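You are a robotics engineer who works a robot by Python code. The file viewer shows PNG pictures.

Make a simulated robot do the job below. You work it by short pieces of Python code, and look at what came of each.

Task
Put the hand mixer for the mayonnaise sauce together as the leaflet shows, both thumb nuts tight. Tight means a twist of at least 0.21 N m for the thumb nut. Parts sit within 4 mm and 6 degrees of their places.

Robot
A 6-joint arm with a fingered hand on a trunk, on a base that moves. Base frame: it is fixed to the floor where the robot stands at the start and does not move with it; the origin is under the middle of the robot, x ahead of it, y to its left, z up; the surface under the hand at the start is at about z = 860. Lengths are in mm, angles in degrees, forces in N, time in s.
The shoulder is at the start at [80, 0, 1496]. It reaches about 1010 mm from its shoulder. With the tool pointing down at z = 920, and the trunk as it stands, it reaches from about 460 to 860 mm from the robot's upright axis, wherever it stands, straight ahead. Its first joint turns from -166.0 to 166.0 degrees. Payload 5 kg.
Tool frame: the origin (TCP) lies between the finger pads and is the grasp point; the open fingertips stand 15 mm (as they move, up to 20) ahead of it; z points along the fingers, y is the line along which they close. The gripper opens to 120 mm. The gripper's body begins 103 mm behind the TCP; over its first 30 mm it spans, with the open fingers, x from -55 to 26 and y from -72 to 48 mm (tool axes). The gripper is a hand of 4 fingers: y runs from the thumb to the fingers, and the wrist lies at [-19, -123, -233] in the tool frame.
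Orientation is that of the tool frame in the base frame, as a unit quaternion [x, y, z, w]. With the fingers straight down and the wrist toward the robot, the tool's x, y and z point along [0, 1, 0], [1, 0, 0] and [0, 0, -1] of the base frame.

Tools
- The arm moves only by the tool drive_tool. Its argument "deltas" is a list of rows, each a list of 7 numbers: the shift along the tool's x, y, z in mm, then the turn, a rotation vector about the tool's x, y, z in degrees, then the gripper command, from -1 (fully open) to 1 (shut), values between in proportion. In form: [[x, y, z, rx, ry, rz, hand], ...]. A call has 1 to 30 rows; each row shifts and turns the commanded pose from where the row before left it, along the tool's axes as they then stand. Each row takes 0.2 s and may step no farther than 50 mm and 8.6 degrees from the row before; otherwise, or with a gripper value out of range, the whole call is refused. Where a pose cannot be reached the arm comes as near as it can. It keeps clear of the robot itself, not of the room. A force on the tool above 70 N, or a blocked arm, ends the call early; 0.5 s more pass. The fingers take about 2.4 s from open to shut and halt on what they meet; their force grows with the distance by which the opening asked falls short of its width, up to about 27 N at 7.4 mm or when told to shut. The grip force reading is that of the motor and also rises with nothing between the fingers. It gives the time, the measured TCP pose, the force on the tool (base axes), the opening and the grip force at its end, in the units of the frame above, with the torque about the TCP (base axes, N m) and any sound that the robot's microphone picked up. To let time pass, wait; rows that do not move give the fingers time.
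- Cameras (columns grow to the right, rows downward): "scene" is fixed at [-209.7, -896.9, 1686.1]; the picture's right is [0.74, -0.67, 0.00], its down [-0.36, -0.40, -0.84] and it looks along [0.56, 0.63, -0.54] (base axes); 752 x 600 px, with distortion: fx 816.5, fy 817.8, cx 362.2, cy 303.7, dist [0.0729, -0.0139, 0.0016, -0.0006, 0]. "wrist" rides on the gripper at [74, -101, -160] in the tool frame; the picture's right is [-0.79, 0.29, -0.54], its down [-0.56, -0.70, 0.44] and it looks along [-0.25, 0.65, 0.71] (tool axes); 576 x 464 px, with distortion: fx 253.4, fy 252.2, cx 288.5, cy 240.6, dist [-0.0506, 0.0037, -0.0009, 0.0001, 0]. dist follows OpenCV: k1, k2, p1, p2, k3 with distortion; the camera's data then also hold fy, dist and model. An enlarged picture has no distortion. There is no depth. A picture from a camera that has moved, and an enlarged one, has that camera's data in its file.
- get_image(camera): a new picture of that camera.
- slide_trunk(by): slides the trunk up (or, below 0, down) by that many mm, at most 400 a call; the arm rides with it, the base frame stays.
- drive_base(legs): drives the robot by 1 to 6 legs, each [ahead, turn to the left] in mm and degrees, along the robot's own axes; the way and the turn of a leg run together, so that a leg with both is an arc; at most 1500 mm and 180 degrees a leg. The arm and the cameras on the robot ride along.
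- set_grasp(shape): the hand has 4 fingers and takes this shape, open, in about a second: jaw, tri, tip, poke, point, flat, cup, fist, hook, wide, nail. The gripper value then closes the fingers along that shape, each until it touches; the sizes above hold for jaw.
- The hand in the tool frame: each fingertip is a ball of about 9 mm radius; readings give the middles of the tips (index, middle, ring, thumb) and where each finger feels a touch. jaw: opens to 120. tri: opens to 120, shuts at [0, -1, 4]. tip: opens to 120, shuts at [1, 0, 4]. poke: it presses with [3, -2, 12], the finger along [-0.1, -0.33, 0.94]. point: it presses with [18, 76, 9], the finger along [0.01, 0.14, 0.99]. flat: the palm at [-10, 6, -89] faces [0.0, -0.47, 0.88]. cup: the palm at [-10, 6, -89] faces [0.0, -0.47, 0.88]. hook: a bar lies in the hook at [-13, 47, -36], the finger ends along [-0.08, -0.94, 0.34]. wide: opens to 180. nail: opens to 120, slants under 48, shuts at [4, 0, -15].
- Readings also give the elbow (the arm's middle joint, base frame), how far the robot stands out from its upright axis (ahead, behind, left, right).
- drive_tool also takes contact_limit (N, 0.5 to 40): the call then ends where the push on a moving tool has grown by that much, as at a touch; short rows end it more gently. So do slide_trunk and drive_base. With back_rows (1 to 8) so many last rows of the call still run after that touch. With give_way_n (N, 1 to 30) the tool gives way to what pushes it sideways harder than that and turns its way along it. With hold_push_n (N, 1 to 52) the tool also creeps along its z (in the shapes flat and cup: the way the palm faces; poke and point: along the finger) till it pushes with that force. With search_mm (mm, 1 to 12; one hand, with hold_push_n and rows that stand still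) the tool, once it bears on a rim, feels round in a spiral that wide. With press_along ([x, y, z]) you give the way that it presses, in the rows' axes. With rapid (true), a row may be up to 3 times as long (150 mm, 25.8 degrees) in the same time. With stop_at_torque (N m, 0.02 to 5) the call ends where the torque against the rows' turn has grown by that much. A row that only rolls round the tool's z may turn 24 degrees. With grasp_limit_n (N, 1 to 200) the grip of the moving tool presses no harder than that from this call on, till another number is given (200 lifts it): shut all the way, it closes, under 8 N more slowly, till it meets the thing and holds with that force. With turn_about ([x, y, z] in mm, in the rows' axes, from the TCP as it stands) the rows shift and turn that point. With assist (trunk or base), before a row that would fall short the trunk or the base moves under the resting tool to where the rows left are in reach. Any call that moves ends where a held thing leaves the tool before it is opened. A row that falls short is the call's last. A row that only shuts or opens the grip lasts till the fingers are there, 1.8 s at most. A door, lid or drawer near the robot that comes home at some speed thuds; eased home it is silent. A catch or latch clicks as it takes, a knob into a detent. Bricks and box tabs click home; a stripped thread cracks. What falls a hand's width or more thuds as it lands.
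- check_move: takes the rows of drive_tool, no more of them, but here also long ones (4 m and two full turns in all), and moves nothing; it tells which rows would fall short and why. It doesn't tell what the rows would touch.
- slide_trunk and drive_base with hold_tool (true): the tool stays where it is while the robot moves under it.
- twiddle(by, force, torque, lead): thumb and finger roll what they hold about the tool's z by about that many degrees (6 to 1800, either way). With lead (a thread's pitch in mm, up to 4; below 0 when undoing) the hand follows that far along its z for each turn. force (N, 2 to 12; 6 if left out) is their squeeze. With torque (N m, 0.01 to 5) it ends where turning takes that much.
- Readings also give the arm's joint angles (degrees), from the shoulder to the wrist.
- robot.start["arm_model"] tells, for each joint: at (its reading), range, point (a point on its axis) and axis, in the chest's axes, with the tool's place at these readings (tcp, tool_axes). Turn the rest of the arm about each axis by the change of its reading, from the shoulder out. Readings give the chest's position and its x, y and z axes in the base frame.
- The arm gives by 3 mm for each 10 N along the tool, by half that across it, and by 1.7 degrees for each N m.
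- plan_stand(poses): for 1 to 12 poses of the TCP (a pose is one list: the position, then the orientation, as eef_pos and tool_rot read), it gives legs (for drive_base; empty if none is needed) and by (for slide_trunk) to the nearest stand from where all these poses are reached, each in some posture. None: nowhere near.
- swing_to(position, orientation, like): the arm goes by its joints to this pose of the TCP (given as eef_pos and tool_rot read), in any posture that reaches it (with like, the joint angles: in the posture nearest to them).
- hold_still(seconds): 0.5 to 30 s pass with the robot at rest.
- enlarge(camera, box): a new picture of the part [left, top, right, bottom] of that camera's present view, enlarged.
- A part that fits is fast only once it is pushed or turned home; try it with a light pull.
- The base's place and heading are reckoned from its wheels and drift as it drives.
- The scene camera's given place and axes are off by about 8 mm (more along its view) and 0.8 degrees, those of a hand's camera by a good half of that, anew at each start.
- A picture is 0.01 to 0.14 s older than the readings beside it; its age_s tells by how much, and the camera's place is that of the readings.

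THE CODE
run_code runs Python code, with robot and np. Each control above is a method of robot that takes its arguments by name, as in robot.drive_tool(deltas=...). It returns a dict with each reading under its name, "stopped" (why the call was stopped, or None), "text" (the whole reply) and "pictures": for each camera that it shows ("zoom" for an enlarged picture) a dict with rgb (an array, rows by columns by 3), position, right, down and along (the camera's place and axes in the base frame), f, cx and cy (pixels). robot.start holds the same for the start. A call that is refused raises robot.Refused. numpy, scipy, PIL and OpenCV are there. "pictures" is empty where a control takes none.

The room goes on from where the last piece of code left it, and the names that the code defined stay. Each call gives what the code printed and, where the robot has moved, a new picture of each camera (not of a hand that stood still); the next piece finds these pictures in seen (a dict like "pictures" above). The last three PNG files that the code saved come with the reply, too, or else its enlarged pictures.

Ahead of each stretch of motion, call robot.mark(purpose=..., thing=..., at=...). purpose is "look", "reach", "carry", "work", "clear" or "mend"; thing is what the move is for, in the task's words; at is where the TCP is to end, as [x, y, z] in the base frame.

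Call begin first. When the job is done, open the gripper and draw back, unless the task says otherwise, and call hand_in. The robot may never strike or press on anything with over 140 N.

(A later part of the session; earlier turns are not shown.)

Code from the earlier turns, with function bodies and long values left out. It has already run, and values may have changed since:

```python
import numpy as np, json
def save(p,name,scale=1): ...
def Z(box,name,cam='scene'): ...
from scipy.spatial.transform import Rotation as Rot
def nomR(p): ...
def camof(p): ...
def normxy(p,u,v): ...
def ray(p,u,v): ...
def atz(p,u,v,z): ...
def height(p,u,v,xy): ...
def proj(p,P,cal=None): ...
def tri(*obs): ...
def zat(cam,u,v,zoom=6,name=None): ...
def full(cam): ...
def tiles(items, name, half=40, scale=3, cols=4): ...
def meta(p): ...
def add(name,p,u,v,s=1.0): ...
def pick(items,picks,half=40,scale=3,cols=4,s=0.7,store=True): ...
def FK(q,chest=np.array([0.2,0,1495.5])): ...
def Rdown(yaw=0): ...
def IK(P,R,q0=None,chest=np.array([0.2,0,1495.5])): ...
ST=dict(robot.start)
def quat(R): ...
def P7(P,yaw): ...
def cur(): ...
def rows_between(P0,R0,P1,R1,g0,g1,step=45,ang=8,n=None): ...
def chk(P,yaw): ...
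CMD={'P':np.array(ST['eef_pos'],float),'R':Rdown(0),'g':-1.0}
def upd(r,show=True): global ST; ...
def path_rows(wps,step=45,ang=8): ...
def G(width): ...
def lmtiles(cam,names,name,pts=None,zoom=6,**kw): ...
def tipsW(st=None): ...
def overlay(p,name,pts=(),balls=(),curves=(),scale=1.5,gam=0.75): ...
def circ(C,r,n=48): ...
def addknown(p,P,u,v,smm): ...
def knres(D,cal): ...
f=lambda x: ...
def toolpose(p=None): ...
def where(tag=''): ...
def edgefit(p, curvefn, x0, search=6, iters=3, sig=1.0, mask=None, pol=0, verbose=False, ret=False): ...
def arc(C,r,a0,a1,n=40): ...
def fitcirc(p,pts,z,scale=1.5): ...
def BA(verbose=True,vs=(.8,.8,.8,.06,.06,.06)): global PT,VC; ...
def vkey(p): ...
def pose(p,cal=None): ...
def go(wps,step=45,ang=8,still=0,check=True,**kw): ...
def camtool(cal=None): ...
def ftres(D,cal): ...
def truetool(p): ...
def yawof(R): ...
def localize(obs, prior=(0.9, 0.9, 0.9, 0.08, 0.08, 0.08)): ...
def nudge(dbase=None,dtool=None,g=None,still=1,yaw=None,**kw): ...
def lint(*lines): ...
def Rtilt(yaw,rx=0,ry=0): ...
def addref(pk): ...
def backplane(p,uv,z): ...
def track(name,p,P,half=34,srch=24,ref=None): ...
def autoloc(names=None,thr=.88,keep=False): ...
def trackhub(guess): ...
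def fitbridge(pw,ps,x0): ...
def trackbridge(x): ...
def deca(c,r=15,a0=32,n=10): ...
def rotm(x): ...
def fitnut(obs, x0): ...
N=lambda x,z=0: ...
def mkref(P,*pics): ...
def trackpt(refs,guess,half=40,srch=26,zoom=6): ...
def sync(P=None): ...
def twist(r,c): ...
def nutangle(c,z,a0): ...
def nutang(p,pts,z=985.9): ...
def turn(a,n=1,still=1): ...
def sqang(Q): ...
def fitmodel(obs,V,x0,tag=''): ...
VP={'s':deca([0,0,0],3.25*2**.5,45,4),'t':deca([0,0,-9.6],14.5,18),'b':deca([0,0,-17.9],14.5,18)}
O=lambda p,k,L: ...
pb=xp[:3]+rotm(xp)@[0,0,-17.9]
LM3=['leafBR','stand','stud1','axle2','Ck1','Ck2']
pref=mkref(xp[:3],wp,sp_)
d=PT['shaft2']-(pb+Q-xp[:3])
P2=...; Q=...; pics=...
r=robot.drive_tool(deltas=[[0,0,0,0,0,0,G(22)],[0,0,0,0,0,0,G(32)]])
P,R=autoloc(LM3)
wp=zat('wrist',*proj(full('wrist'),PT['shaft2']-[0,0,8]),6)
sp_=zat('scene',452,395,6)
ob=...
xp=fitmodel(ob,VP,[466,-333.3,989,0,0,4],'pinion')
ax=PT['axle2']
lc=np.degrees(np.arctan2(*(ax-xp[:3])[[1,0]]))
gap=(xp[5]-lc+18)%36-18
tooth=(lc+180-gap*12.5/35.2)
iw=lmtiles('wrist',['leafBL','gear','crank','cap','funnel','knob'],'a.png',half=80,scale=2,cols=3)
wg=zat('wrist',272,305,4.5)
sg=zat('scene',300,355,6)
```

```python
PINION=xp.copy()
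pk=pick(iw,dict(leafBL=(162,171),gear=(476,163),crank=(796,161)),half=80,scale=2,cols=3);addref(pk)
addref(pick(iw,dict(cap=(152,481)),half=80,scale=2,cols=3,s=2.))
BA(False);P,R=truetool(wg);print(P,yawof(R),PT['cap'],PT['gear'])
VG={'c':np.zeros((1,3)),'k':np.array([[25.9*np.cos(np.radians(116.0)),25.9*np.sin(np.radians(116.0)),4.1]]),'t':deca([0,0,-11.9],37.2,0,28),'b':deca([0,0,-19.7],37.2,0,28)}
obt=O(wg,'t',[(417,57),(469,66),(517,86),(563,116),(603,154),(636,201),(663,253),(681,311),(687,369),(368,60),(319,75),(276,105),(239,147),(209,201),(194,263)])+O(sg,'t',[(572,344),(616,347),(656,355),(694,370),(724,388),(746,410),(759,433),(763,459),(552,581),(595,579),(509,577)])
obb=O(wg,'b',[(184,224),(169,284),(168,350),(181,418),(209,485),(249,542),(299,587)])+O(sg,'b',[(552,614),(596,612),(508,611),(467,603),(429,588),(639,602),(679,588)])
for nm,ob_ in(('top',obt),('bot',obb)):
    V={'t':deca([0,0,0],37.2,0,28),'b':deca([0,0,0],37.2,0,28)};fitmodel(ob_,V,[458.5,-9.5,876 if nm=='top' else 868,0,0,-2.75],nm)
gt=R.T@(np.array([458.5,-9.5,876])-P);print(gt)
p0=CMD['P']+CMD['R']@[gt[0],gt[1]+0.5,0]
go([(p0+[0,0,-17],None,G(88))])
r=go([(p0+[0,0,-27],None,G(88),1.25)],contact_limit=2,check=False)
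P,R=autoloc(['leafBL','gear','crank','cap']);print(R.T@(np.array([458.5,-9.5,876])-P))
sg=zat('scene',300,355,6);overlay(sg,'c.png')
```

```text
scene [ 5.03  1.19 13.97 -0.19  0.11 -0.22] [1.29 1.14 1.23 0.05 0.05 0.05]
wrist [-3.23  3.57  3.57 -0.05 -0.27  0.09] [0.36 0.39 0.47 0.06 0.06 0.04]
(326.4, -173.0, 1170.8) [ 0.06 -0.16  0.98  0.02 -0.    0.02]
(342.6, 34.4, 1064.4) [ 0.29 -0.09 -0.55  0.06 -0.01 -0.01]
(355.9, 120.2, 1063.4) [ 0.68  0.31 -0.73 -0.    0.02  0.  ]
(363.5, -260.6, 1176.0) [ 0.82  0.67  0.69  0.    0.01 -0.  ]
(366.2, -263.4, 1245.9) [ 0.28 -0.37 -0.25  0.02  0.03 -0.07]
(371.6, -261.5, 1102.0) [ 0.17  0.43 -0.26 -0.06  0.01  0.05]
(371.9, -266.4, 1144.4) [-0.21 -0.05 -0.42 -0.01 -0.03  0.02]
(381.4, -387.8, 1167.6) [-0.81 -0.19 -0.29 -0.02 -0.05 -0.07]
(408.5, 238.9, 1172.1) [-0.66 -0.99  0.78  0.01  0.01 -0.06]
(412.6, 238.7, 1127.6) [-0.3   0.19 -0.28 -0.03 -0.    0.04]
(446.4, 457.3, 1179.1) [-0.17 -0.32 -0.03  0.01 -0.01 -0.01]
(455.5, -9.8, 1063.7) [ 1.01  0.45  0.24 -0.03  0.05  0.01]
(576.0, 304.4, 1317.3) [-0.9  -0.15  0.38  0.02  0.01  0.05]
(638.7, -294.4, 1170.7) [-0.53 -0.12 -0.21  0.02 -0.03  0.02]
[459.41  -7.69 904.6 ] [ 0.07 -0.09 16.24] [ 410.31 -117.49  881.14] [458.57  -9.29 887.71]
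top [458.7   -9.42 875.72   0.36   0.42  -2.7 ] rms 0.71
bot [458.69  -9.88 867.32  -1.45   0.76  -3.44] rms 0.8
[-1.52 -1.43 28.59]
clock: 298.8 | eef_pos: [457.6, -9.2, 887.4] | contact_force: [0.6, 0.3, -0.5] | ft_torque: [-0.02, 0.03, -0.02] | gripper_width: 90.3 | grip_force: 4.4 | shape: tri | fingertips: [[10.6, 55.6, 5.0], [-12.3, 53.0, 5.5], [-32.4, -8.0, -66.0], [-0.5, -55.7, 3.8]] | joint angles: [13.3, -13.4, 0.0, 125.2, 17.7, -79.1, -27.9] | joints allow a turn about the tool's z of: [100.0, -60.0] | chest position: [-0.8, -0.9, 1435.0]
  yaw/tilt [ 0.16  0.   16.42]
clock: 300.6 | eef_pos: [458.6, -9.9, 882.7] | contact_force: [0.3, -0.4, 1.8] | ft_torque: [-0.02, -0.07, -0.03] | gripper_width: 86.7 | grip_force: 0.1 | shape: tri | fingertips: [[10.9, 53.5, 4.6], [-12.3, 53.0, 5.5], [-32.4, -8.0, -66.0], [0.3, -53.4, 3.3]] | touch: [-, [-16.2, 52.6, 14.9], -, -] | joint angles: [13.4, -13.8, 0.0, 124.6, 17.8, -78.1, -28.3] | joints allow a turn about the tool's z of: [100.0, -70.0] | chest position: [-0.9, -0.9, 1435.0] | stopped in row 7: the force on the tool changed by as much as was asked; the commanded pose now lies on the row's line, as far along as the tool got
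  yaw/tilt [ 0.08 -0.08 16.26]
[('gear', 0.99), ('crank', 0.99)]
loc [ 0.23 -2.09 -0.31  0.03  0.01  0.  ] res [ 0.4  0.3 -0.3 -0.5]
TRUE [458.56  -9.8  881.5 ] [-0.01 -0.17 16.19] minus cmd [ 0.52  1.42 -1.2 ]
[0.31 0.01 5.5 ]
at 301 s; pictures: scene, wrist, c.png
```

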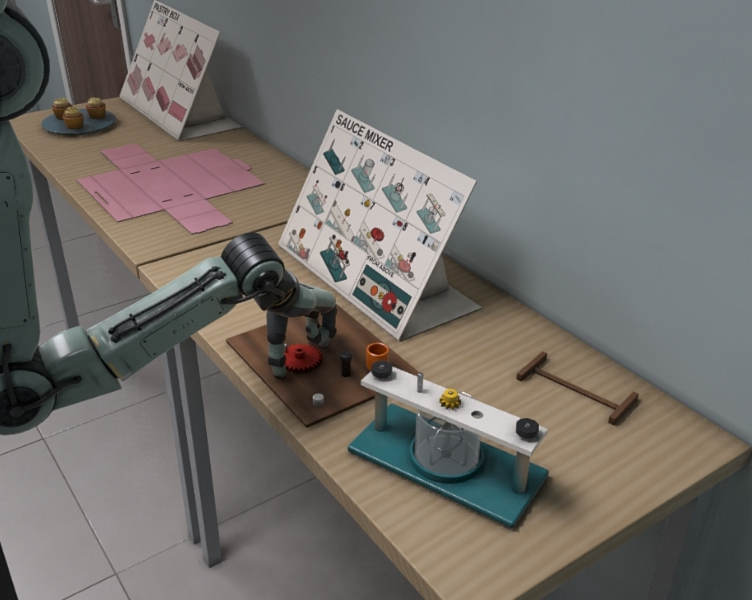

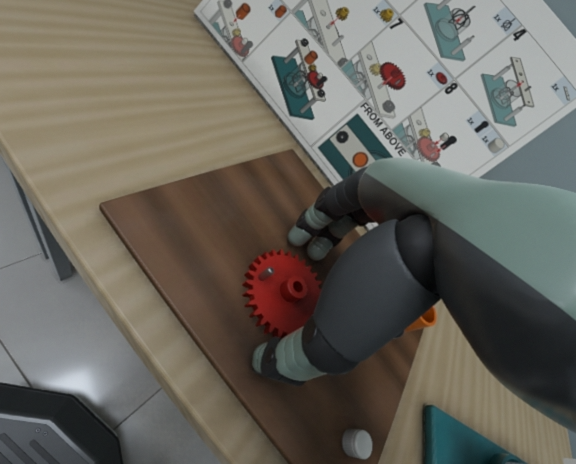

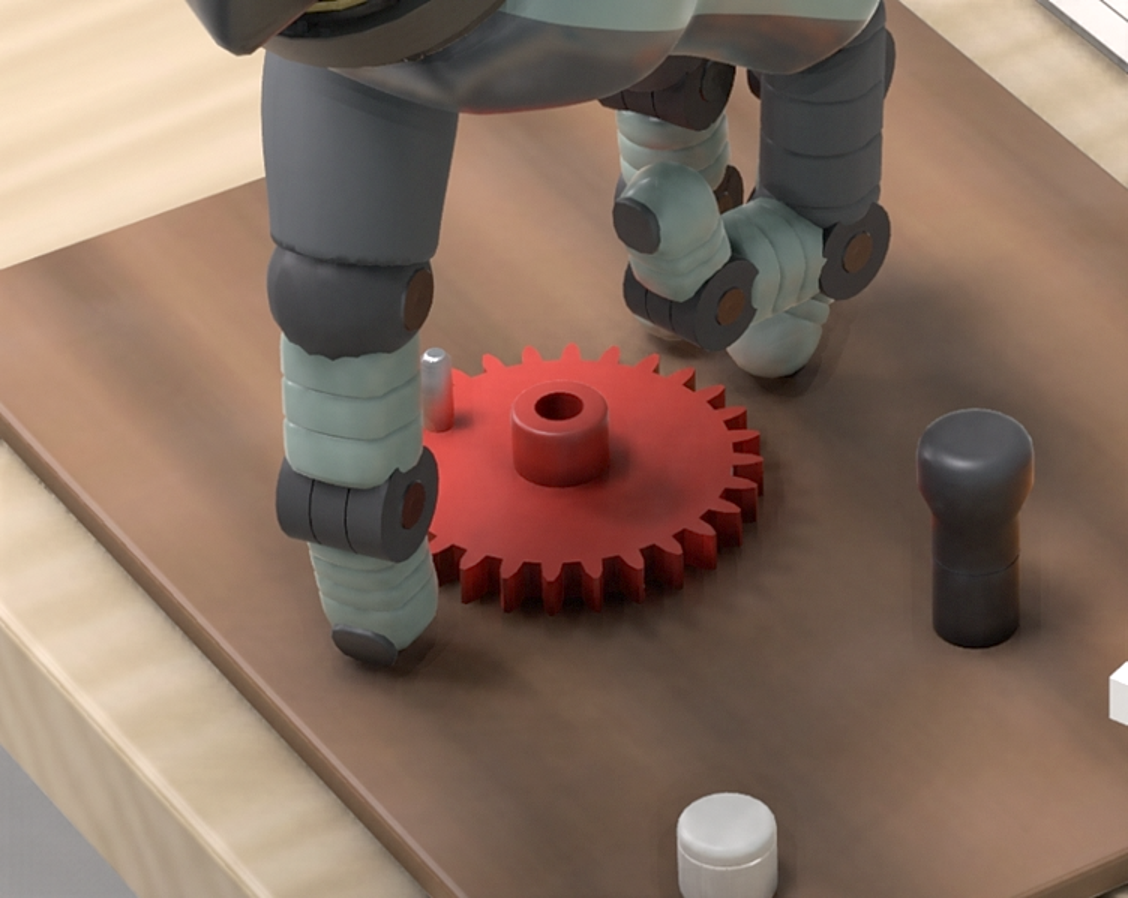

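```python
CMD['P']=np.array([458.2,-10.3,882.2]);g=CMD['g']
r=robot.drive_tool(deltas=[[0,0,0.6,-0.7,0,0,g],[0,0,0,0,0,0,1.0]],grasp_limit_n=8);upd(r);CMD['g']=1.0
CMD['P']=CMD['P']+CMD['R']@[0,0,.6];CMD['R']=CMD['R']@Rot.from_euler('x',-0.7,degrees=True).as_matrix()
sg=zat('scene',300,355,6);overlay(sg,'a.png')
robot.mark(purpose='carry',thing='big gear',at=[454,-287.4,986])
if ST['gripper_width']>60:
    p0=CMD['P'].copy();go([(p0+[0,0,24],None,None,6)])
sg=zat('scene',300,348,6);overlay(sg,'c.png');wg=zat('wrist',285,295,4.5);overlay(wg,'b.png')
```

```text
clock: 301.7 | eef_pos: [458.7, -9.9, 882.9] | contact_force: [0.0, -0.3, 3.2] | ft_torque: [0.0, 0.03, 0.01] | gripper_width: 73.9 | grip_force: 0.0 | shape: tri | fingertips: [[11.6, 45.4, 5.1], [-11.0, 44.7, 4.6], [-32.4, -8.0, -66.0], [0.2, -47.5, 4.1]] | touch: [-, [-15.6, 44.6, 15.4], -, [4.5, -53.3, 14.4]] | joint angles: [13.8, -14.0, 0.0, 124.6, 18.4, -77.6, -28.6] | joints allow a turn about the tool's z of: [100.0, -70.0] | chest position: [-1.2, -0.9, 1435.0]
  yaw/tilt [ 0.24 -0.57 16.26]
clock: 303.0 | eef_pos: [457.9, -9.9, 906.5] | contact_force: [0.0, -0.1, -0.1] | ft_torque: [-0.02, -0.01, 0.0] | gripper_width: 46.8 | grip_force: 0.1 | shape: tri | fingertips: [[11.4, 29.9, 5.7], [-11.2, 30.7, 4.9], [-33.3, -8.2, -64.4], [0.5, -35.5, 5.7]] | joint angles: [13.9, -13.2, 0.0, 127.9, 18.2, -81.5, -27.4] | joints allow a turn about the tool's z of: [90.0, -60.0] | chest position: [-0.8, -0.9, 1435.0]
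  yaw/tilt [ 0.24 -0.57 16.26]
at 304 s; pictures: scene, wrist, a.png, c.png, b.png
```

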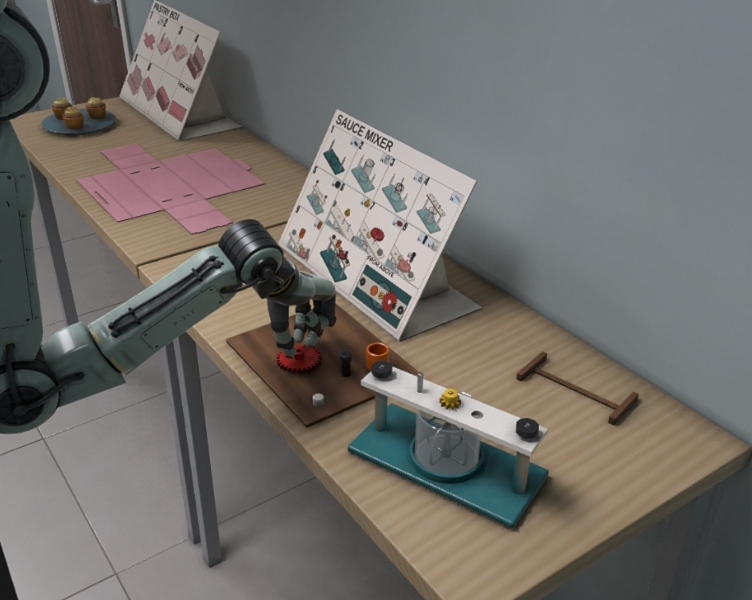

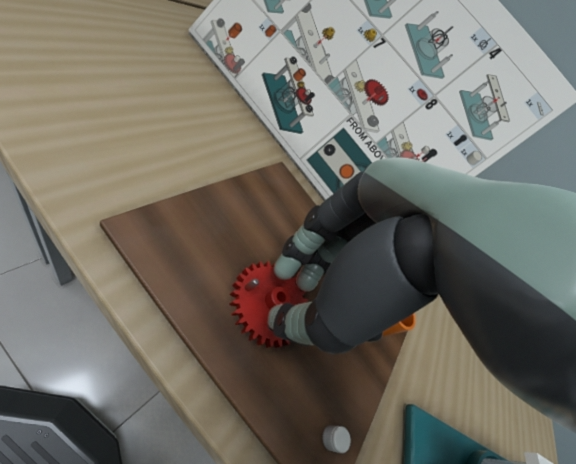

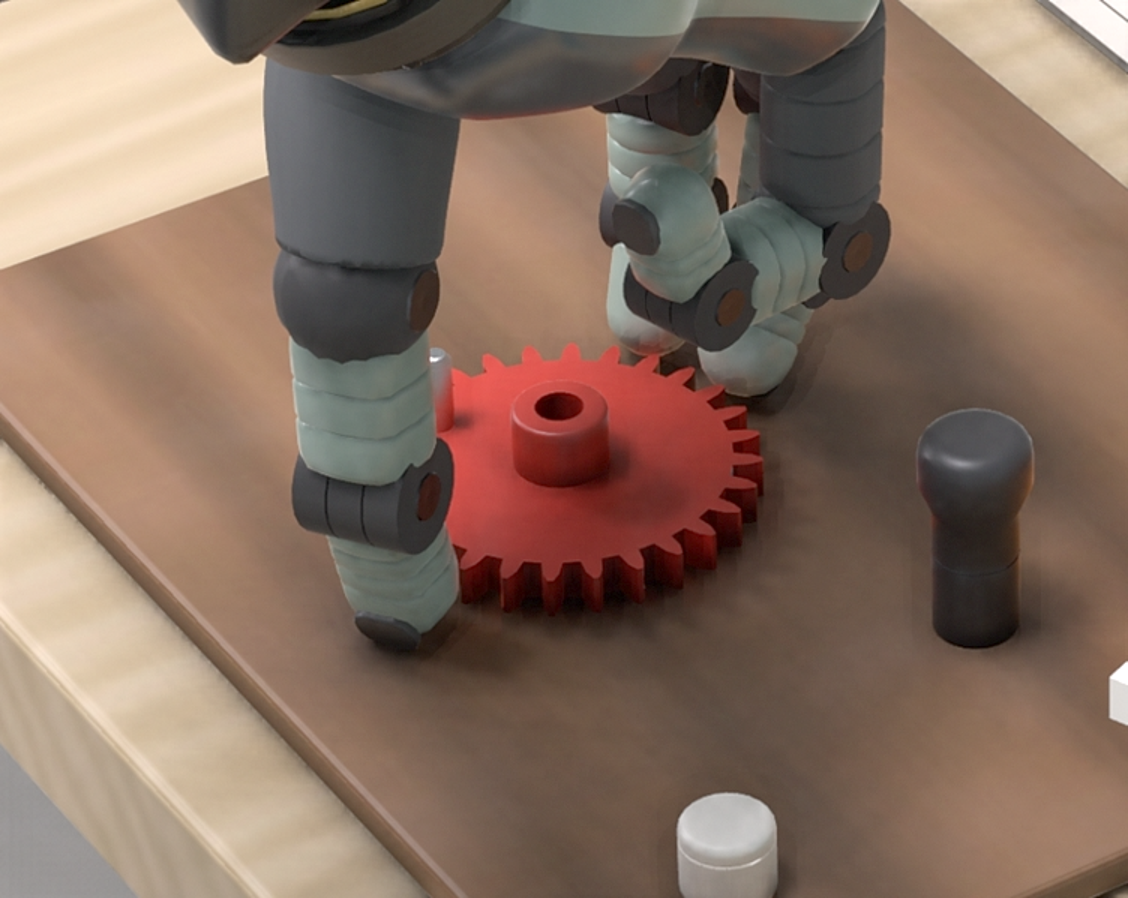

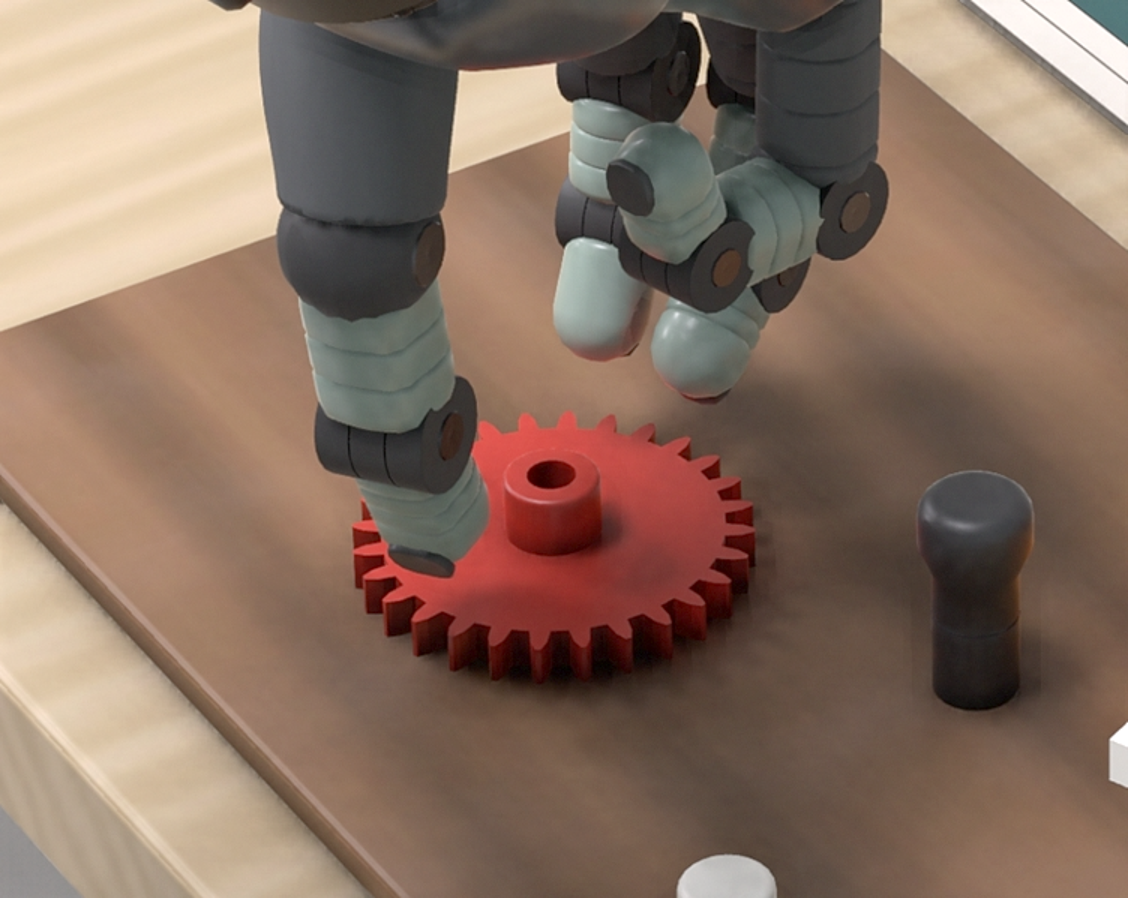

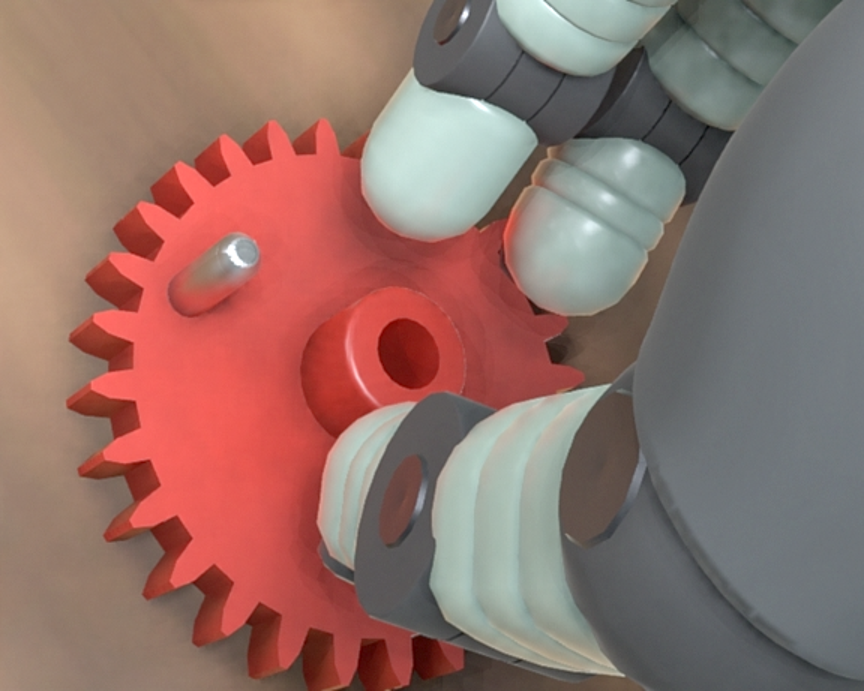

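```python
print(ST['text'])
F=full('wrist');S=full('scene')
overlay(F,'a.png')
u,v=proj(S,np.array([457,-9.5,885.]));pS=zat('scene',u,v,5);overlay(pS,'b.png')
u,v=proj(F,np.array([457,-9.5,880.]));pW=zat('wrist',u,v,3);overlay(pW,'c.png')
```

```text
clock: 303.0
eef_pos: [457.9, -9.9, 906.5]
tool_rot: [0.6, 0.8, 0.005, 0.002]
contact_force: [0.0, -0.1, -0.1]
ft_torque: [-0.02, -0.01, 0.0]
gripper_width: 46.8
grip_force: 0.1
shape: tri
fingertips: [[11.4, 29.9, 5.7], [-11.2, 30.7, 4.9], [-33.3, -8.2, -64.4], [0.5, -35.5, 5.7]]
joint angles: [13.9, -13.2, 0.0, 127.9, 18.2, -81.5, -27.4]
elbow: [25.6, 16.5, 1029.5]
joints allow a turn about the tool's z of: [90.0, -60.0]
trunk travel left (down, up): [-715.0, 125.0]
robot x, y, heading: [4.7, -0.3, 0.0]
stands out: [535.0, 296.0, 338.0, 338.0]
chest position: [-0.8, -0.9, 1435.0]
chest axes: [[1.0, 0.0, 0.0], [0.0, 1.0, 0.0], [0.0, 0.0, 1.0]]
at 304 s; pictures: a.png, b.png, c.png
```

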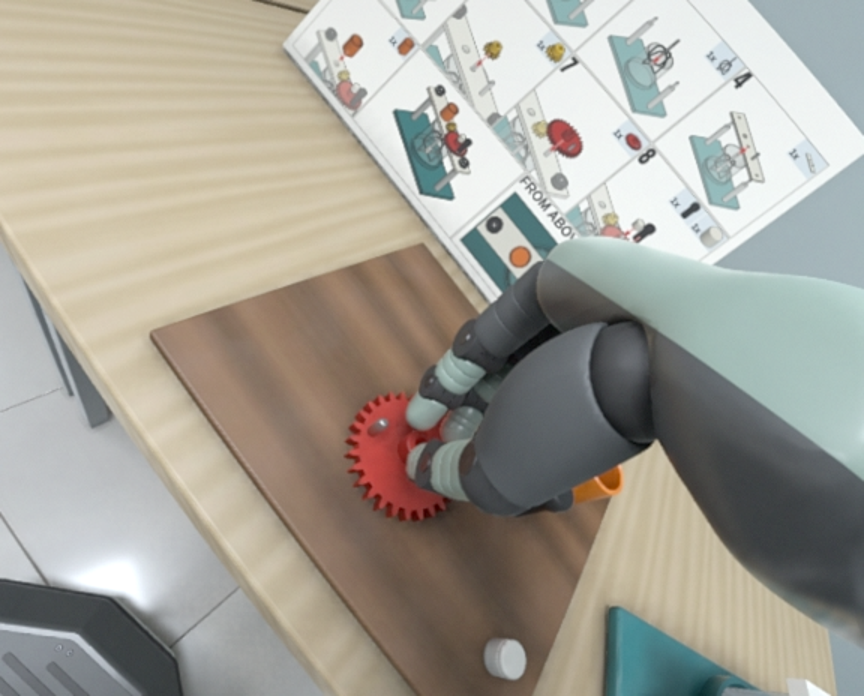

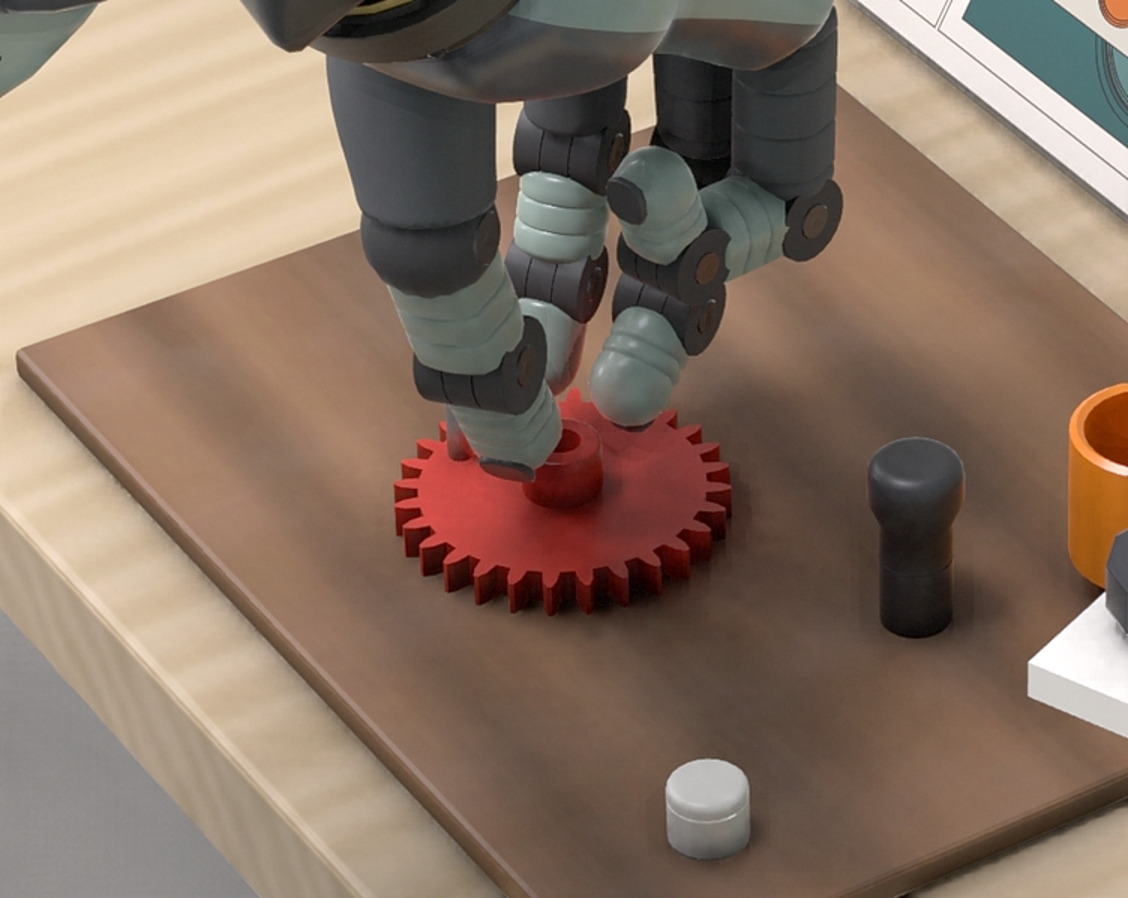

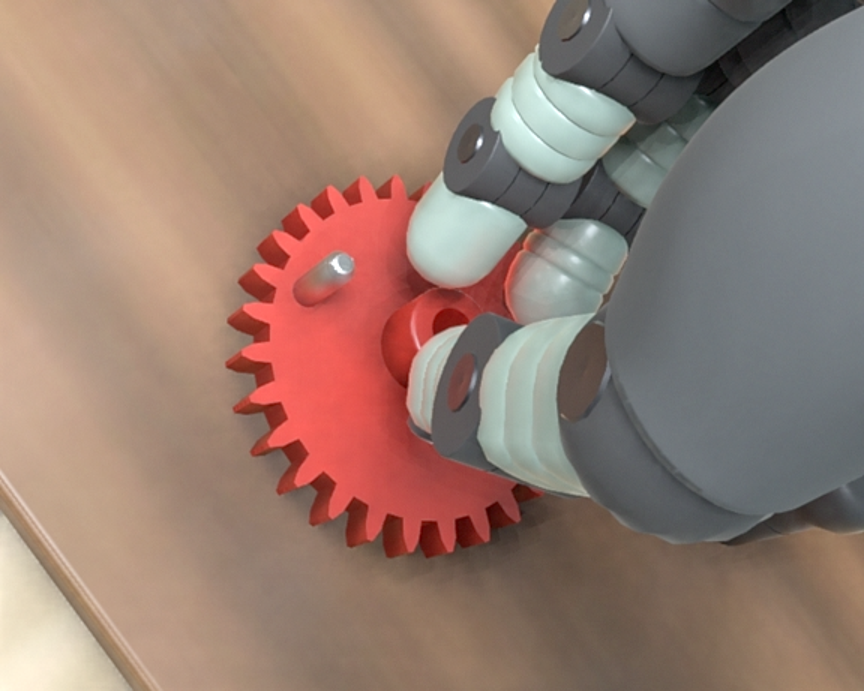

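```python
Pt,Rt=autoloc(['leafBL','leafBR','cap','stand'])
pW=zat('wrist',*proj(F,np.array([452,-9.5,878.])),4.5)
pS=zat('scene',*proj(S,np.array([457,-9.5,878.])),6)
x0=np.array([457,-9.5,887.7,0,0,-2.75])
def gpts(x): return np.vstack([x[:3]+VG[k]@rotm(x).T for k in 'ckt'])
overlay(pW,'a.png',pts=gpts(x0));overlay(pS,'b.png',pts=gpts(x0))
```

```text
[('leafBL', 1.0)]
at 304 s; pictures: a.png, b.png
```

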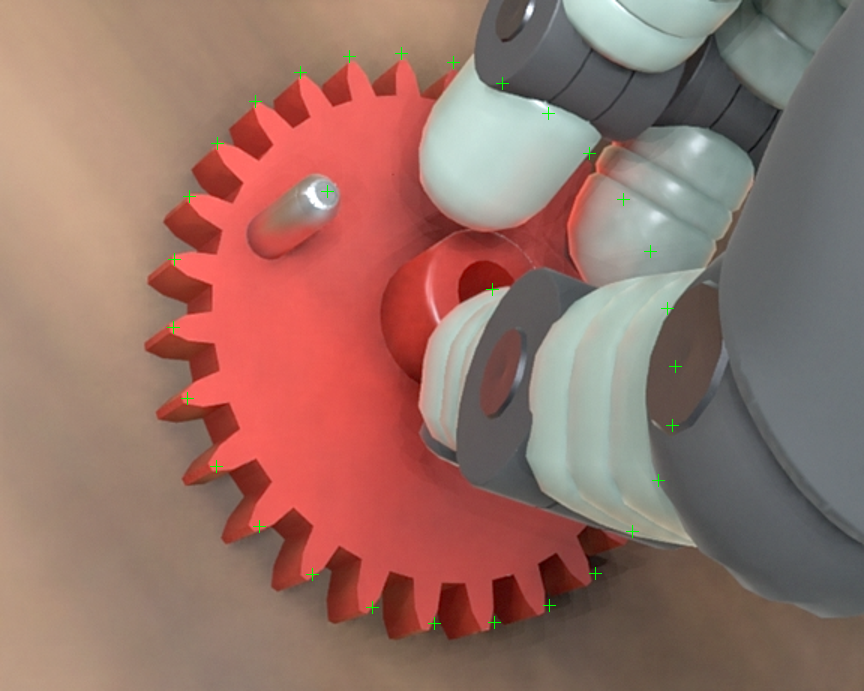

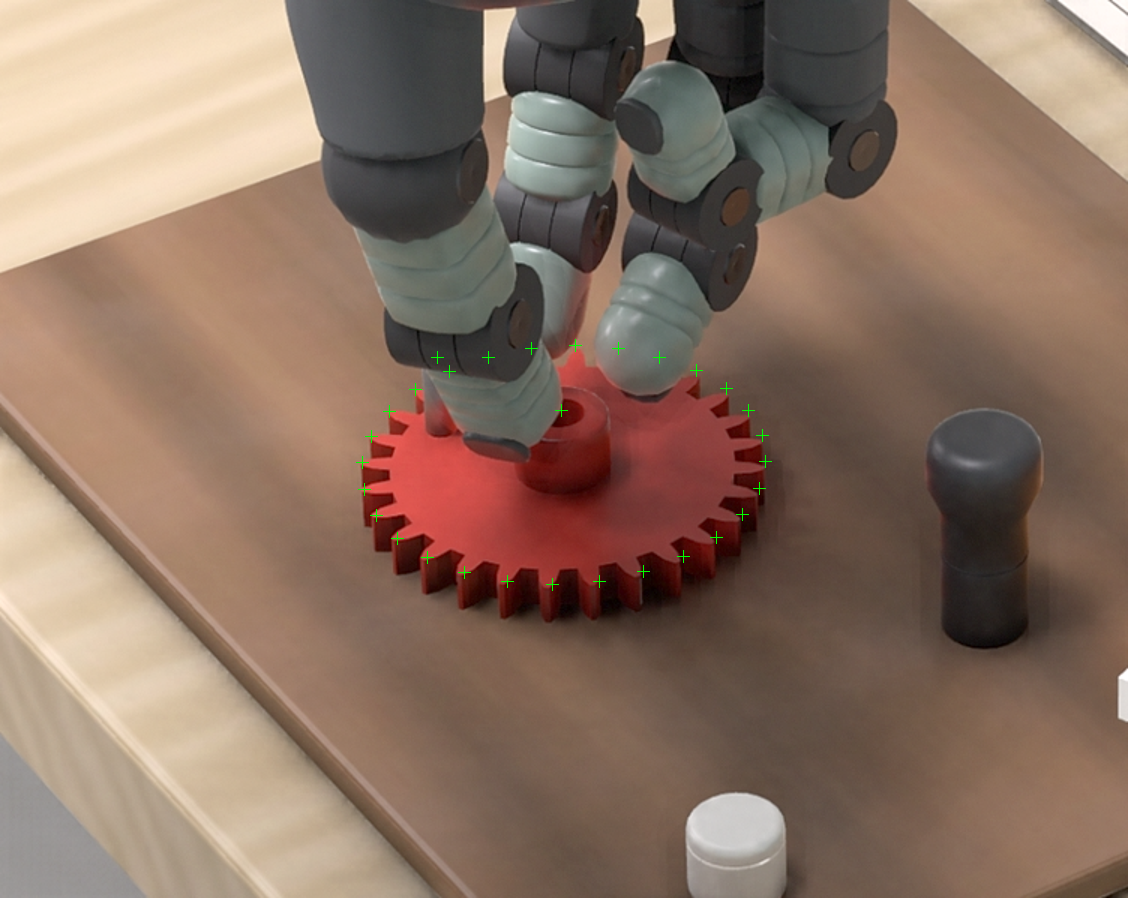

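```python
robot.mark(purpose='mend',thing='big gear',at=[456.4,-10.2,891])
r=robot.drive_tool(deltas=[[0,0,0,0,0,0,G(42)]]);upd(r);CMD['g']=G(42)
P=CMD['P']+np.array([-1.7,-0.2,-15.3])
r=go([(P,Rdown(16.3),G(42),4)],still=2,contact_limit=2.5)
F=full('wrist');S=full('scene')
pW=zat('wrist',*proj(F,np.array([454,-9.5,882.])),4.5)
pS=zat('scene',*proj(S,np.array([457,-9.5,885.])),6)
x0=np.array([457.2,-9.8,887.7,0,0,-2.75])
Pc,Rc=cur();balls=[(Pc+Rc@np.array(t),9) for i,t in enumerate(ST['fingertips']) if i!=2]
overlay(pW,'a.png',pts=gpts(x0),balls=balls);overlay(pS,'b.png',pts=gpts(x0),balls=balls)
```

```text
clock: 305.4 | eef_pos: [457.9, -9.9, 906.4] | contact_force: [-0.2, 0.3, -0.6] | mean force: [0.01, -0.15, 0.06] | ft_torque: [0.05, 0.0, -0.04] | gripper_width: 40.6 | grip_force: 0.1 | shape: tri | fingertips: [[12.4, 30.0, 5.5], [-10.8, 29.2, 5.6], [-33.3, -8.2, -64.4], [-0.3, -30.6, 3.7]] | joint angles: [13.9, -13.1, 0.0, 127.8, 18.3, -81.5, -27.4] | joints allow a turn about the tool's z of: [90.0, -60.0] | chest position: [-0.8, -0.9, 1435.0]
  yaw/tilt [ 0.24 -0.57 16.26]
clock: 306.8 | eef_pos: [456.5, -10.2, 891.6] | contact_force: [0.6, 0.5, 0.3] | mean force: [0.01, -0.09, 0.12] | ft_torque: [0.01, -0.02, 0.0] | gripper_width: 41.0 | grip_force: 0.1 | shape: tri | fingertips: [[12.4, 30.0, 5.5], [-10.8, 29.2, 5.6], [-33.3, -8.2, -64.4], [-0.3, -30.6, 3.7]] | joint angles: [13.7, -13.7, 0.0, 125.9, 17.9, -79.4, -28.1] | joints allow a turn about the tool's z of: [100.0, -60.0] | chest position: [-0.7, -0.9, 1435.0]
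  yaw/tilt [ 0.   -0.16 16.42]
at 307 s; pictures: scene, wrist, a.png, b.png
```

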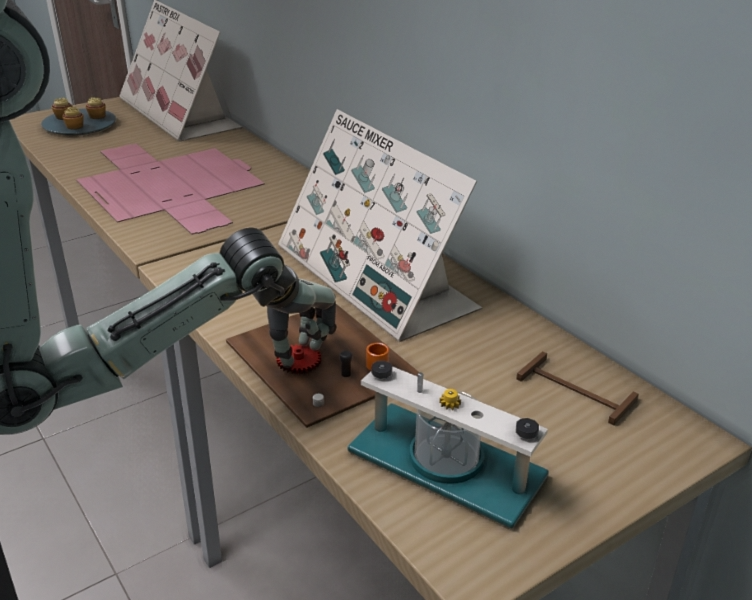

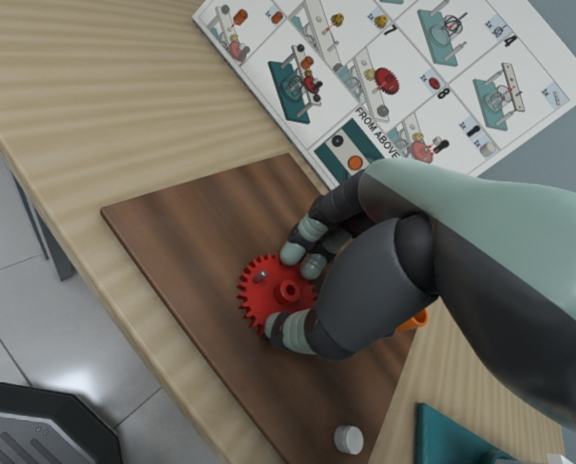

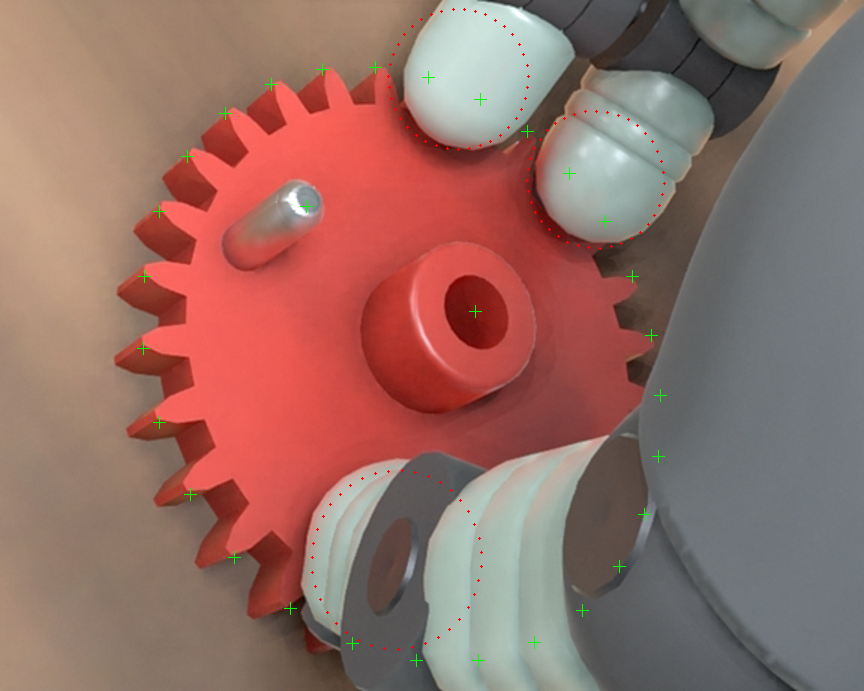

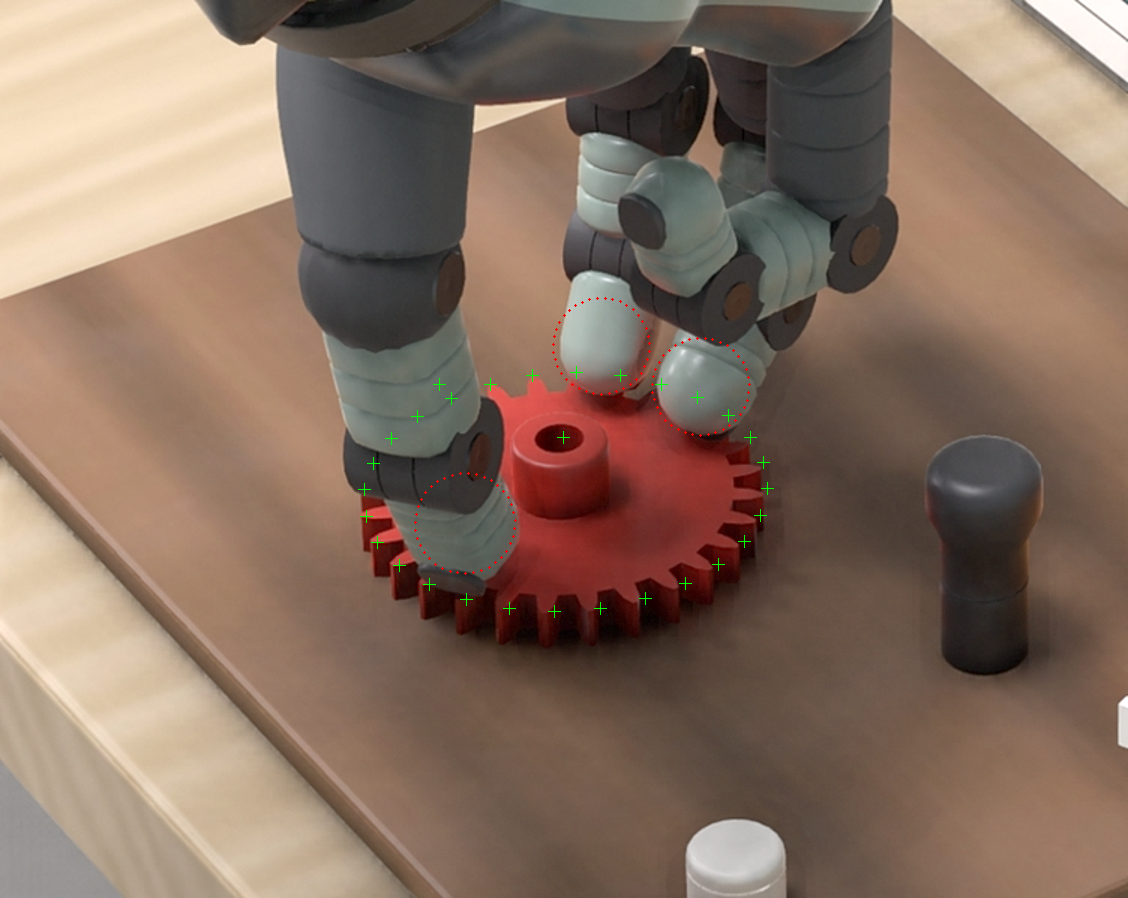

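```python
r=nudge([0,0,-1.2],still=0,contact_limit=2.5)
r=robot.drive_tool(deltas=[[0,0,0,0,0,0,1.]]+[[0,0,0,0,0,0,1.]]*3,grasp_limit_n=9);upd(r);CMD['g']=1.
F=full('wrist');S=full('scene')
pW=zat('wrist',*proj(F,np.array([454,-9.5,882.])),4.5)
pS=zat('scene',*proj(S,np.array([457,-9.5,885.])),6)
overlay(pW,'a.png',pts=gpts(x0));overlay(pS,'b.png',pts=gpts(x0))
```

```text
clock: 307.7 | eef_pos: [456.4, -10.2, 891.6] | contact_force: [-0.2, -0.8, 0.5] | ft_torque: [-0.03, -0.03, -0.02] | gripper_width: 40.7 | grip_force: 0.0 | shape: tri | fingertips: [[12.4, 30.0, 5.5], [-10.8, 29.2, 5.6], [-33.3, -8.2, -64.4], [-0.3, -30.6, 3.7]] | joint angles: [13.7, -13.7, 0.0, 125.9, 17.9, -79.4, -28.1] | joints allow a turn about the tool's z of: [100.0, -60.0] | chest position: [-0.9, -0.9, 1434.9] | stopped in row 1: the force on the tool changed by as much as was asked; the commanded pose now lies on the row's line, as far along as the tool got
  yaw/tilt [-0.16 -0.16 16.42]
clock: 309.0 | eef_pos: [456.6, -10.2, 891.9] | contact_force: [-0.1, 0.1, 1.4] | mean force: [-0.14, 0.03, 1.0] | ft_torque: [0.03, 0.03, 0.01] | gripper_width: 17.9 | grip_force: 0.1 | shape: tri | fingertips: [[12.1, 13.6, 5.4], [-12.1, 13.6, 4.7], [-33.3, -8.2, -64.4], [0.0, -28.3, 4.6]] | touch: [[8.4, 8.1, 6.4], -, -, [3.3, -31.7, 15.2]] | joint angles: [13.7, -13.7, 0.0, 125.9, 17.9, -79.4, -28.1] | joints allow a turn about the tool's z of: [100.0, -60.0] | chest position: [-0.8, -0.9, 1435.0]
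  yaw/tilt [-0.08 -0.24 16.42]
at 309 s; pictures: scene, wrist, a.png, b.png
```

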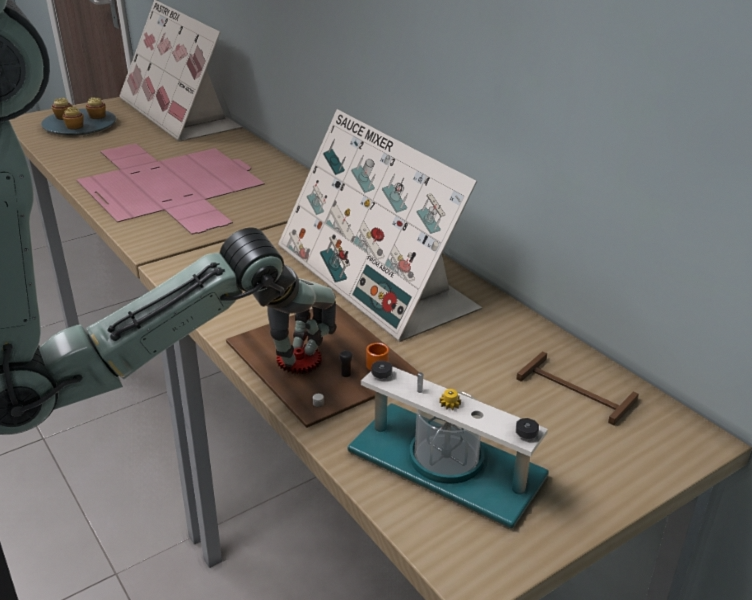

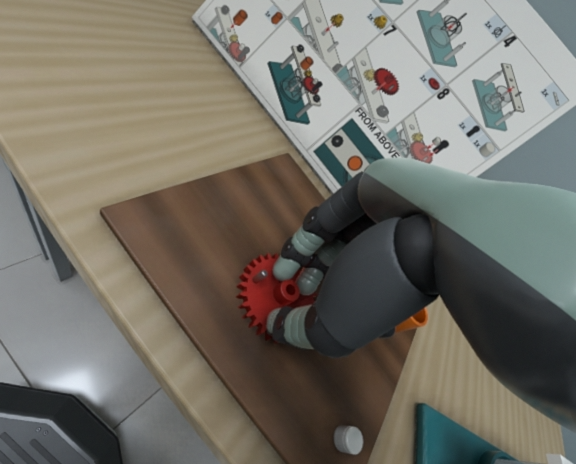

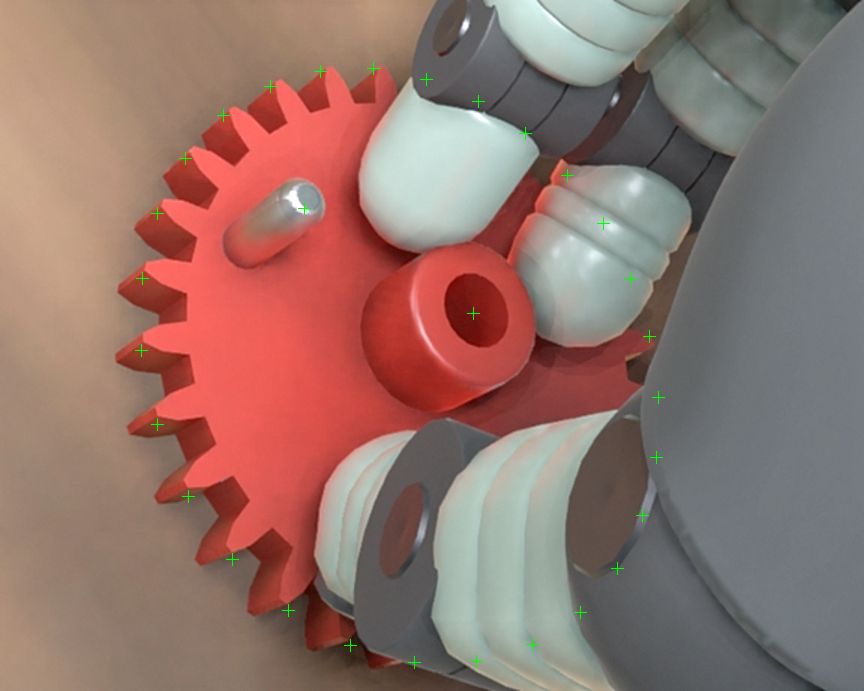

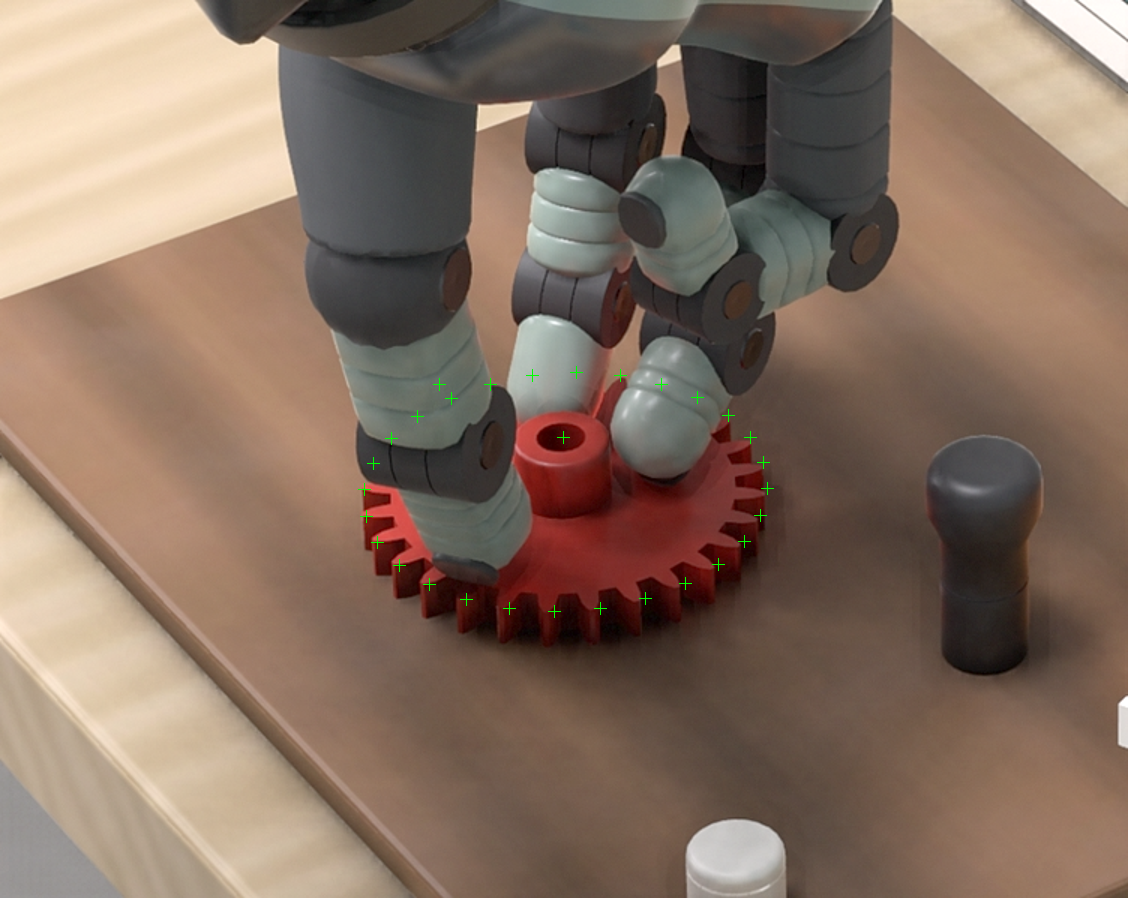

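```python
r=robot.hold_still(seconds=1.0);upd(r)
```

```text
clock: 310.0 | eef_pos: [456.6, -10.1, 892.0] | contact_force: [0.2, 0.1, 1.8] | mean force: [0.28, 0.04, 1.37] | ft_torque: [-0.01, -0.02, 0.01] | gripper_width: 8.1 | grip_force: 6.5 | shape: tri | fingertips: [[10.9, 8.0, 4.9], [-12.1, 5.7, 4.0], [-33.5, -7.5, -71.3], [-0.2, -21.3, 3.6]] | touch: [[7.6, 3.7, 6.6], [-4.4, 1.7, 4.4], -, [0.1, -12.5, 3.8]] | joint angles: [13.7, -13.7, 0.0, 125.9, 17.9, -79.4, -28.1] | chest position: [-0.8, -0.8, 1435.0]
  yaw/tilt [ 0.   -0.16 16.42]
at 310 s; pictures: scene, wrist
```

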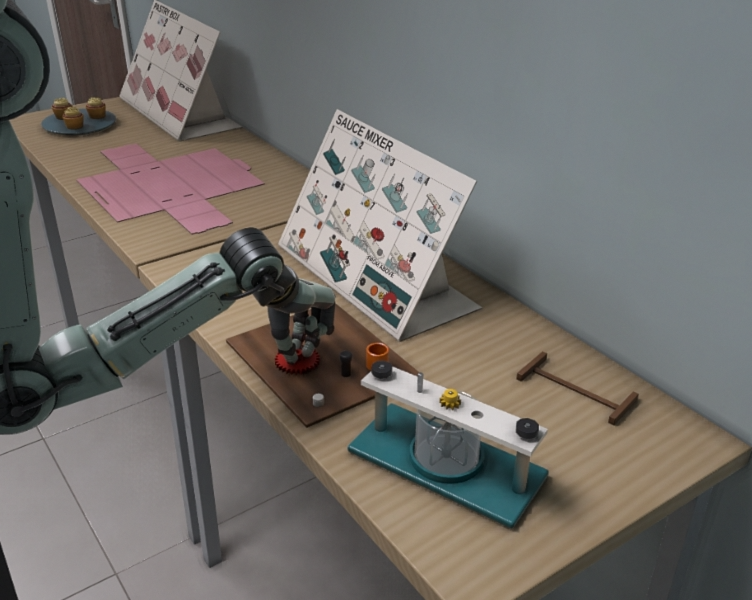

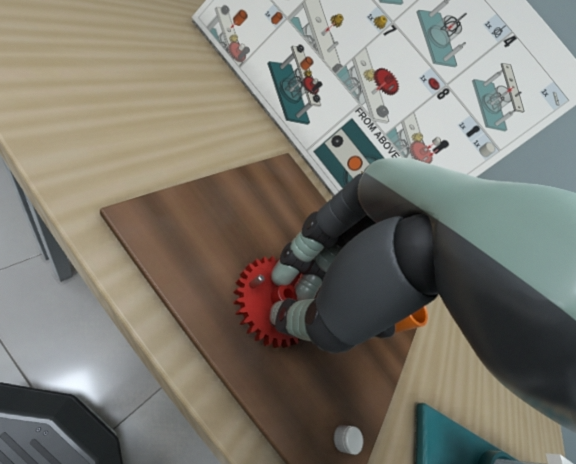

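```python
F=full('wrist');S=full('scene')
pW=zat('wrist',*proj(F,np.array([451,-10.5,880.])),4.5)
pS=zat('scene',*proj(S,np.array([453,-10.5,885.])),6)
x0=np.array([452.6,-11.2,887.7,0,0,-2.75])
overlay(pW,'a.png',pts=gpts(x0));overlay(pS,'b.png',pts=gpts(x0))
```

```text
at 310 s; pictures: a.png, b.png
```

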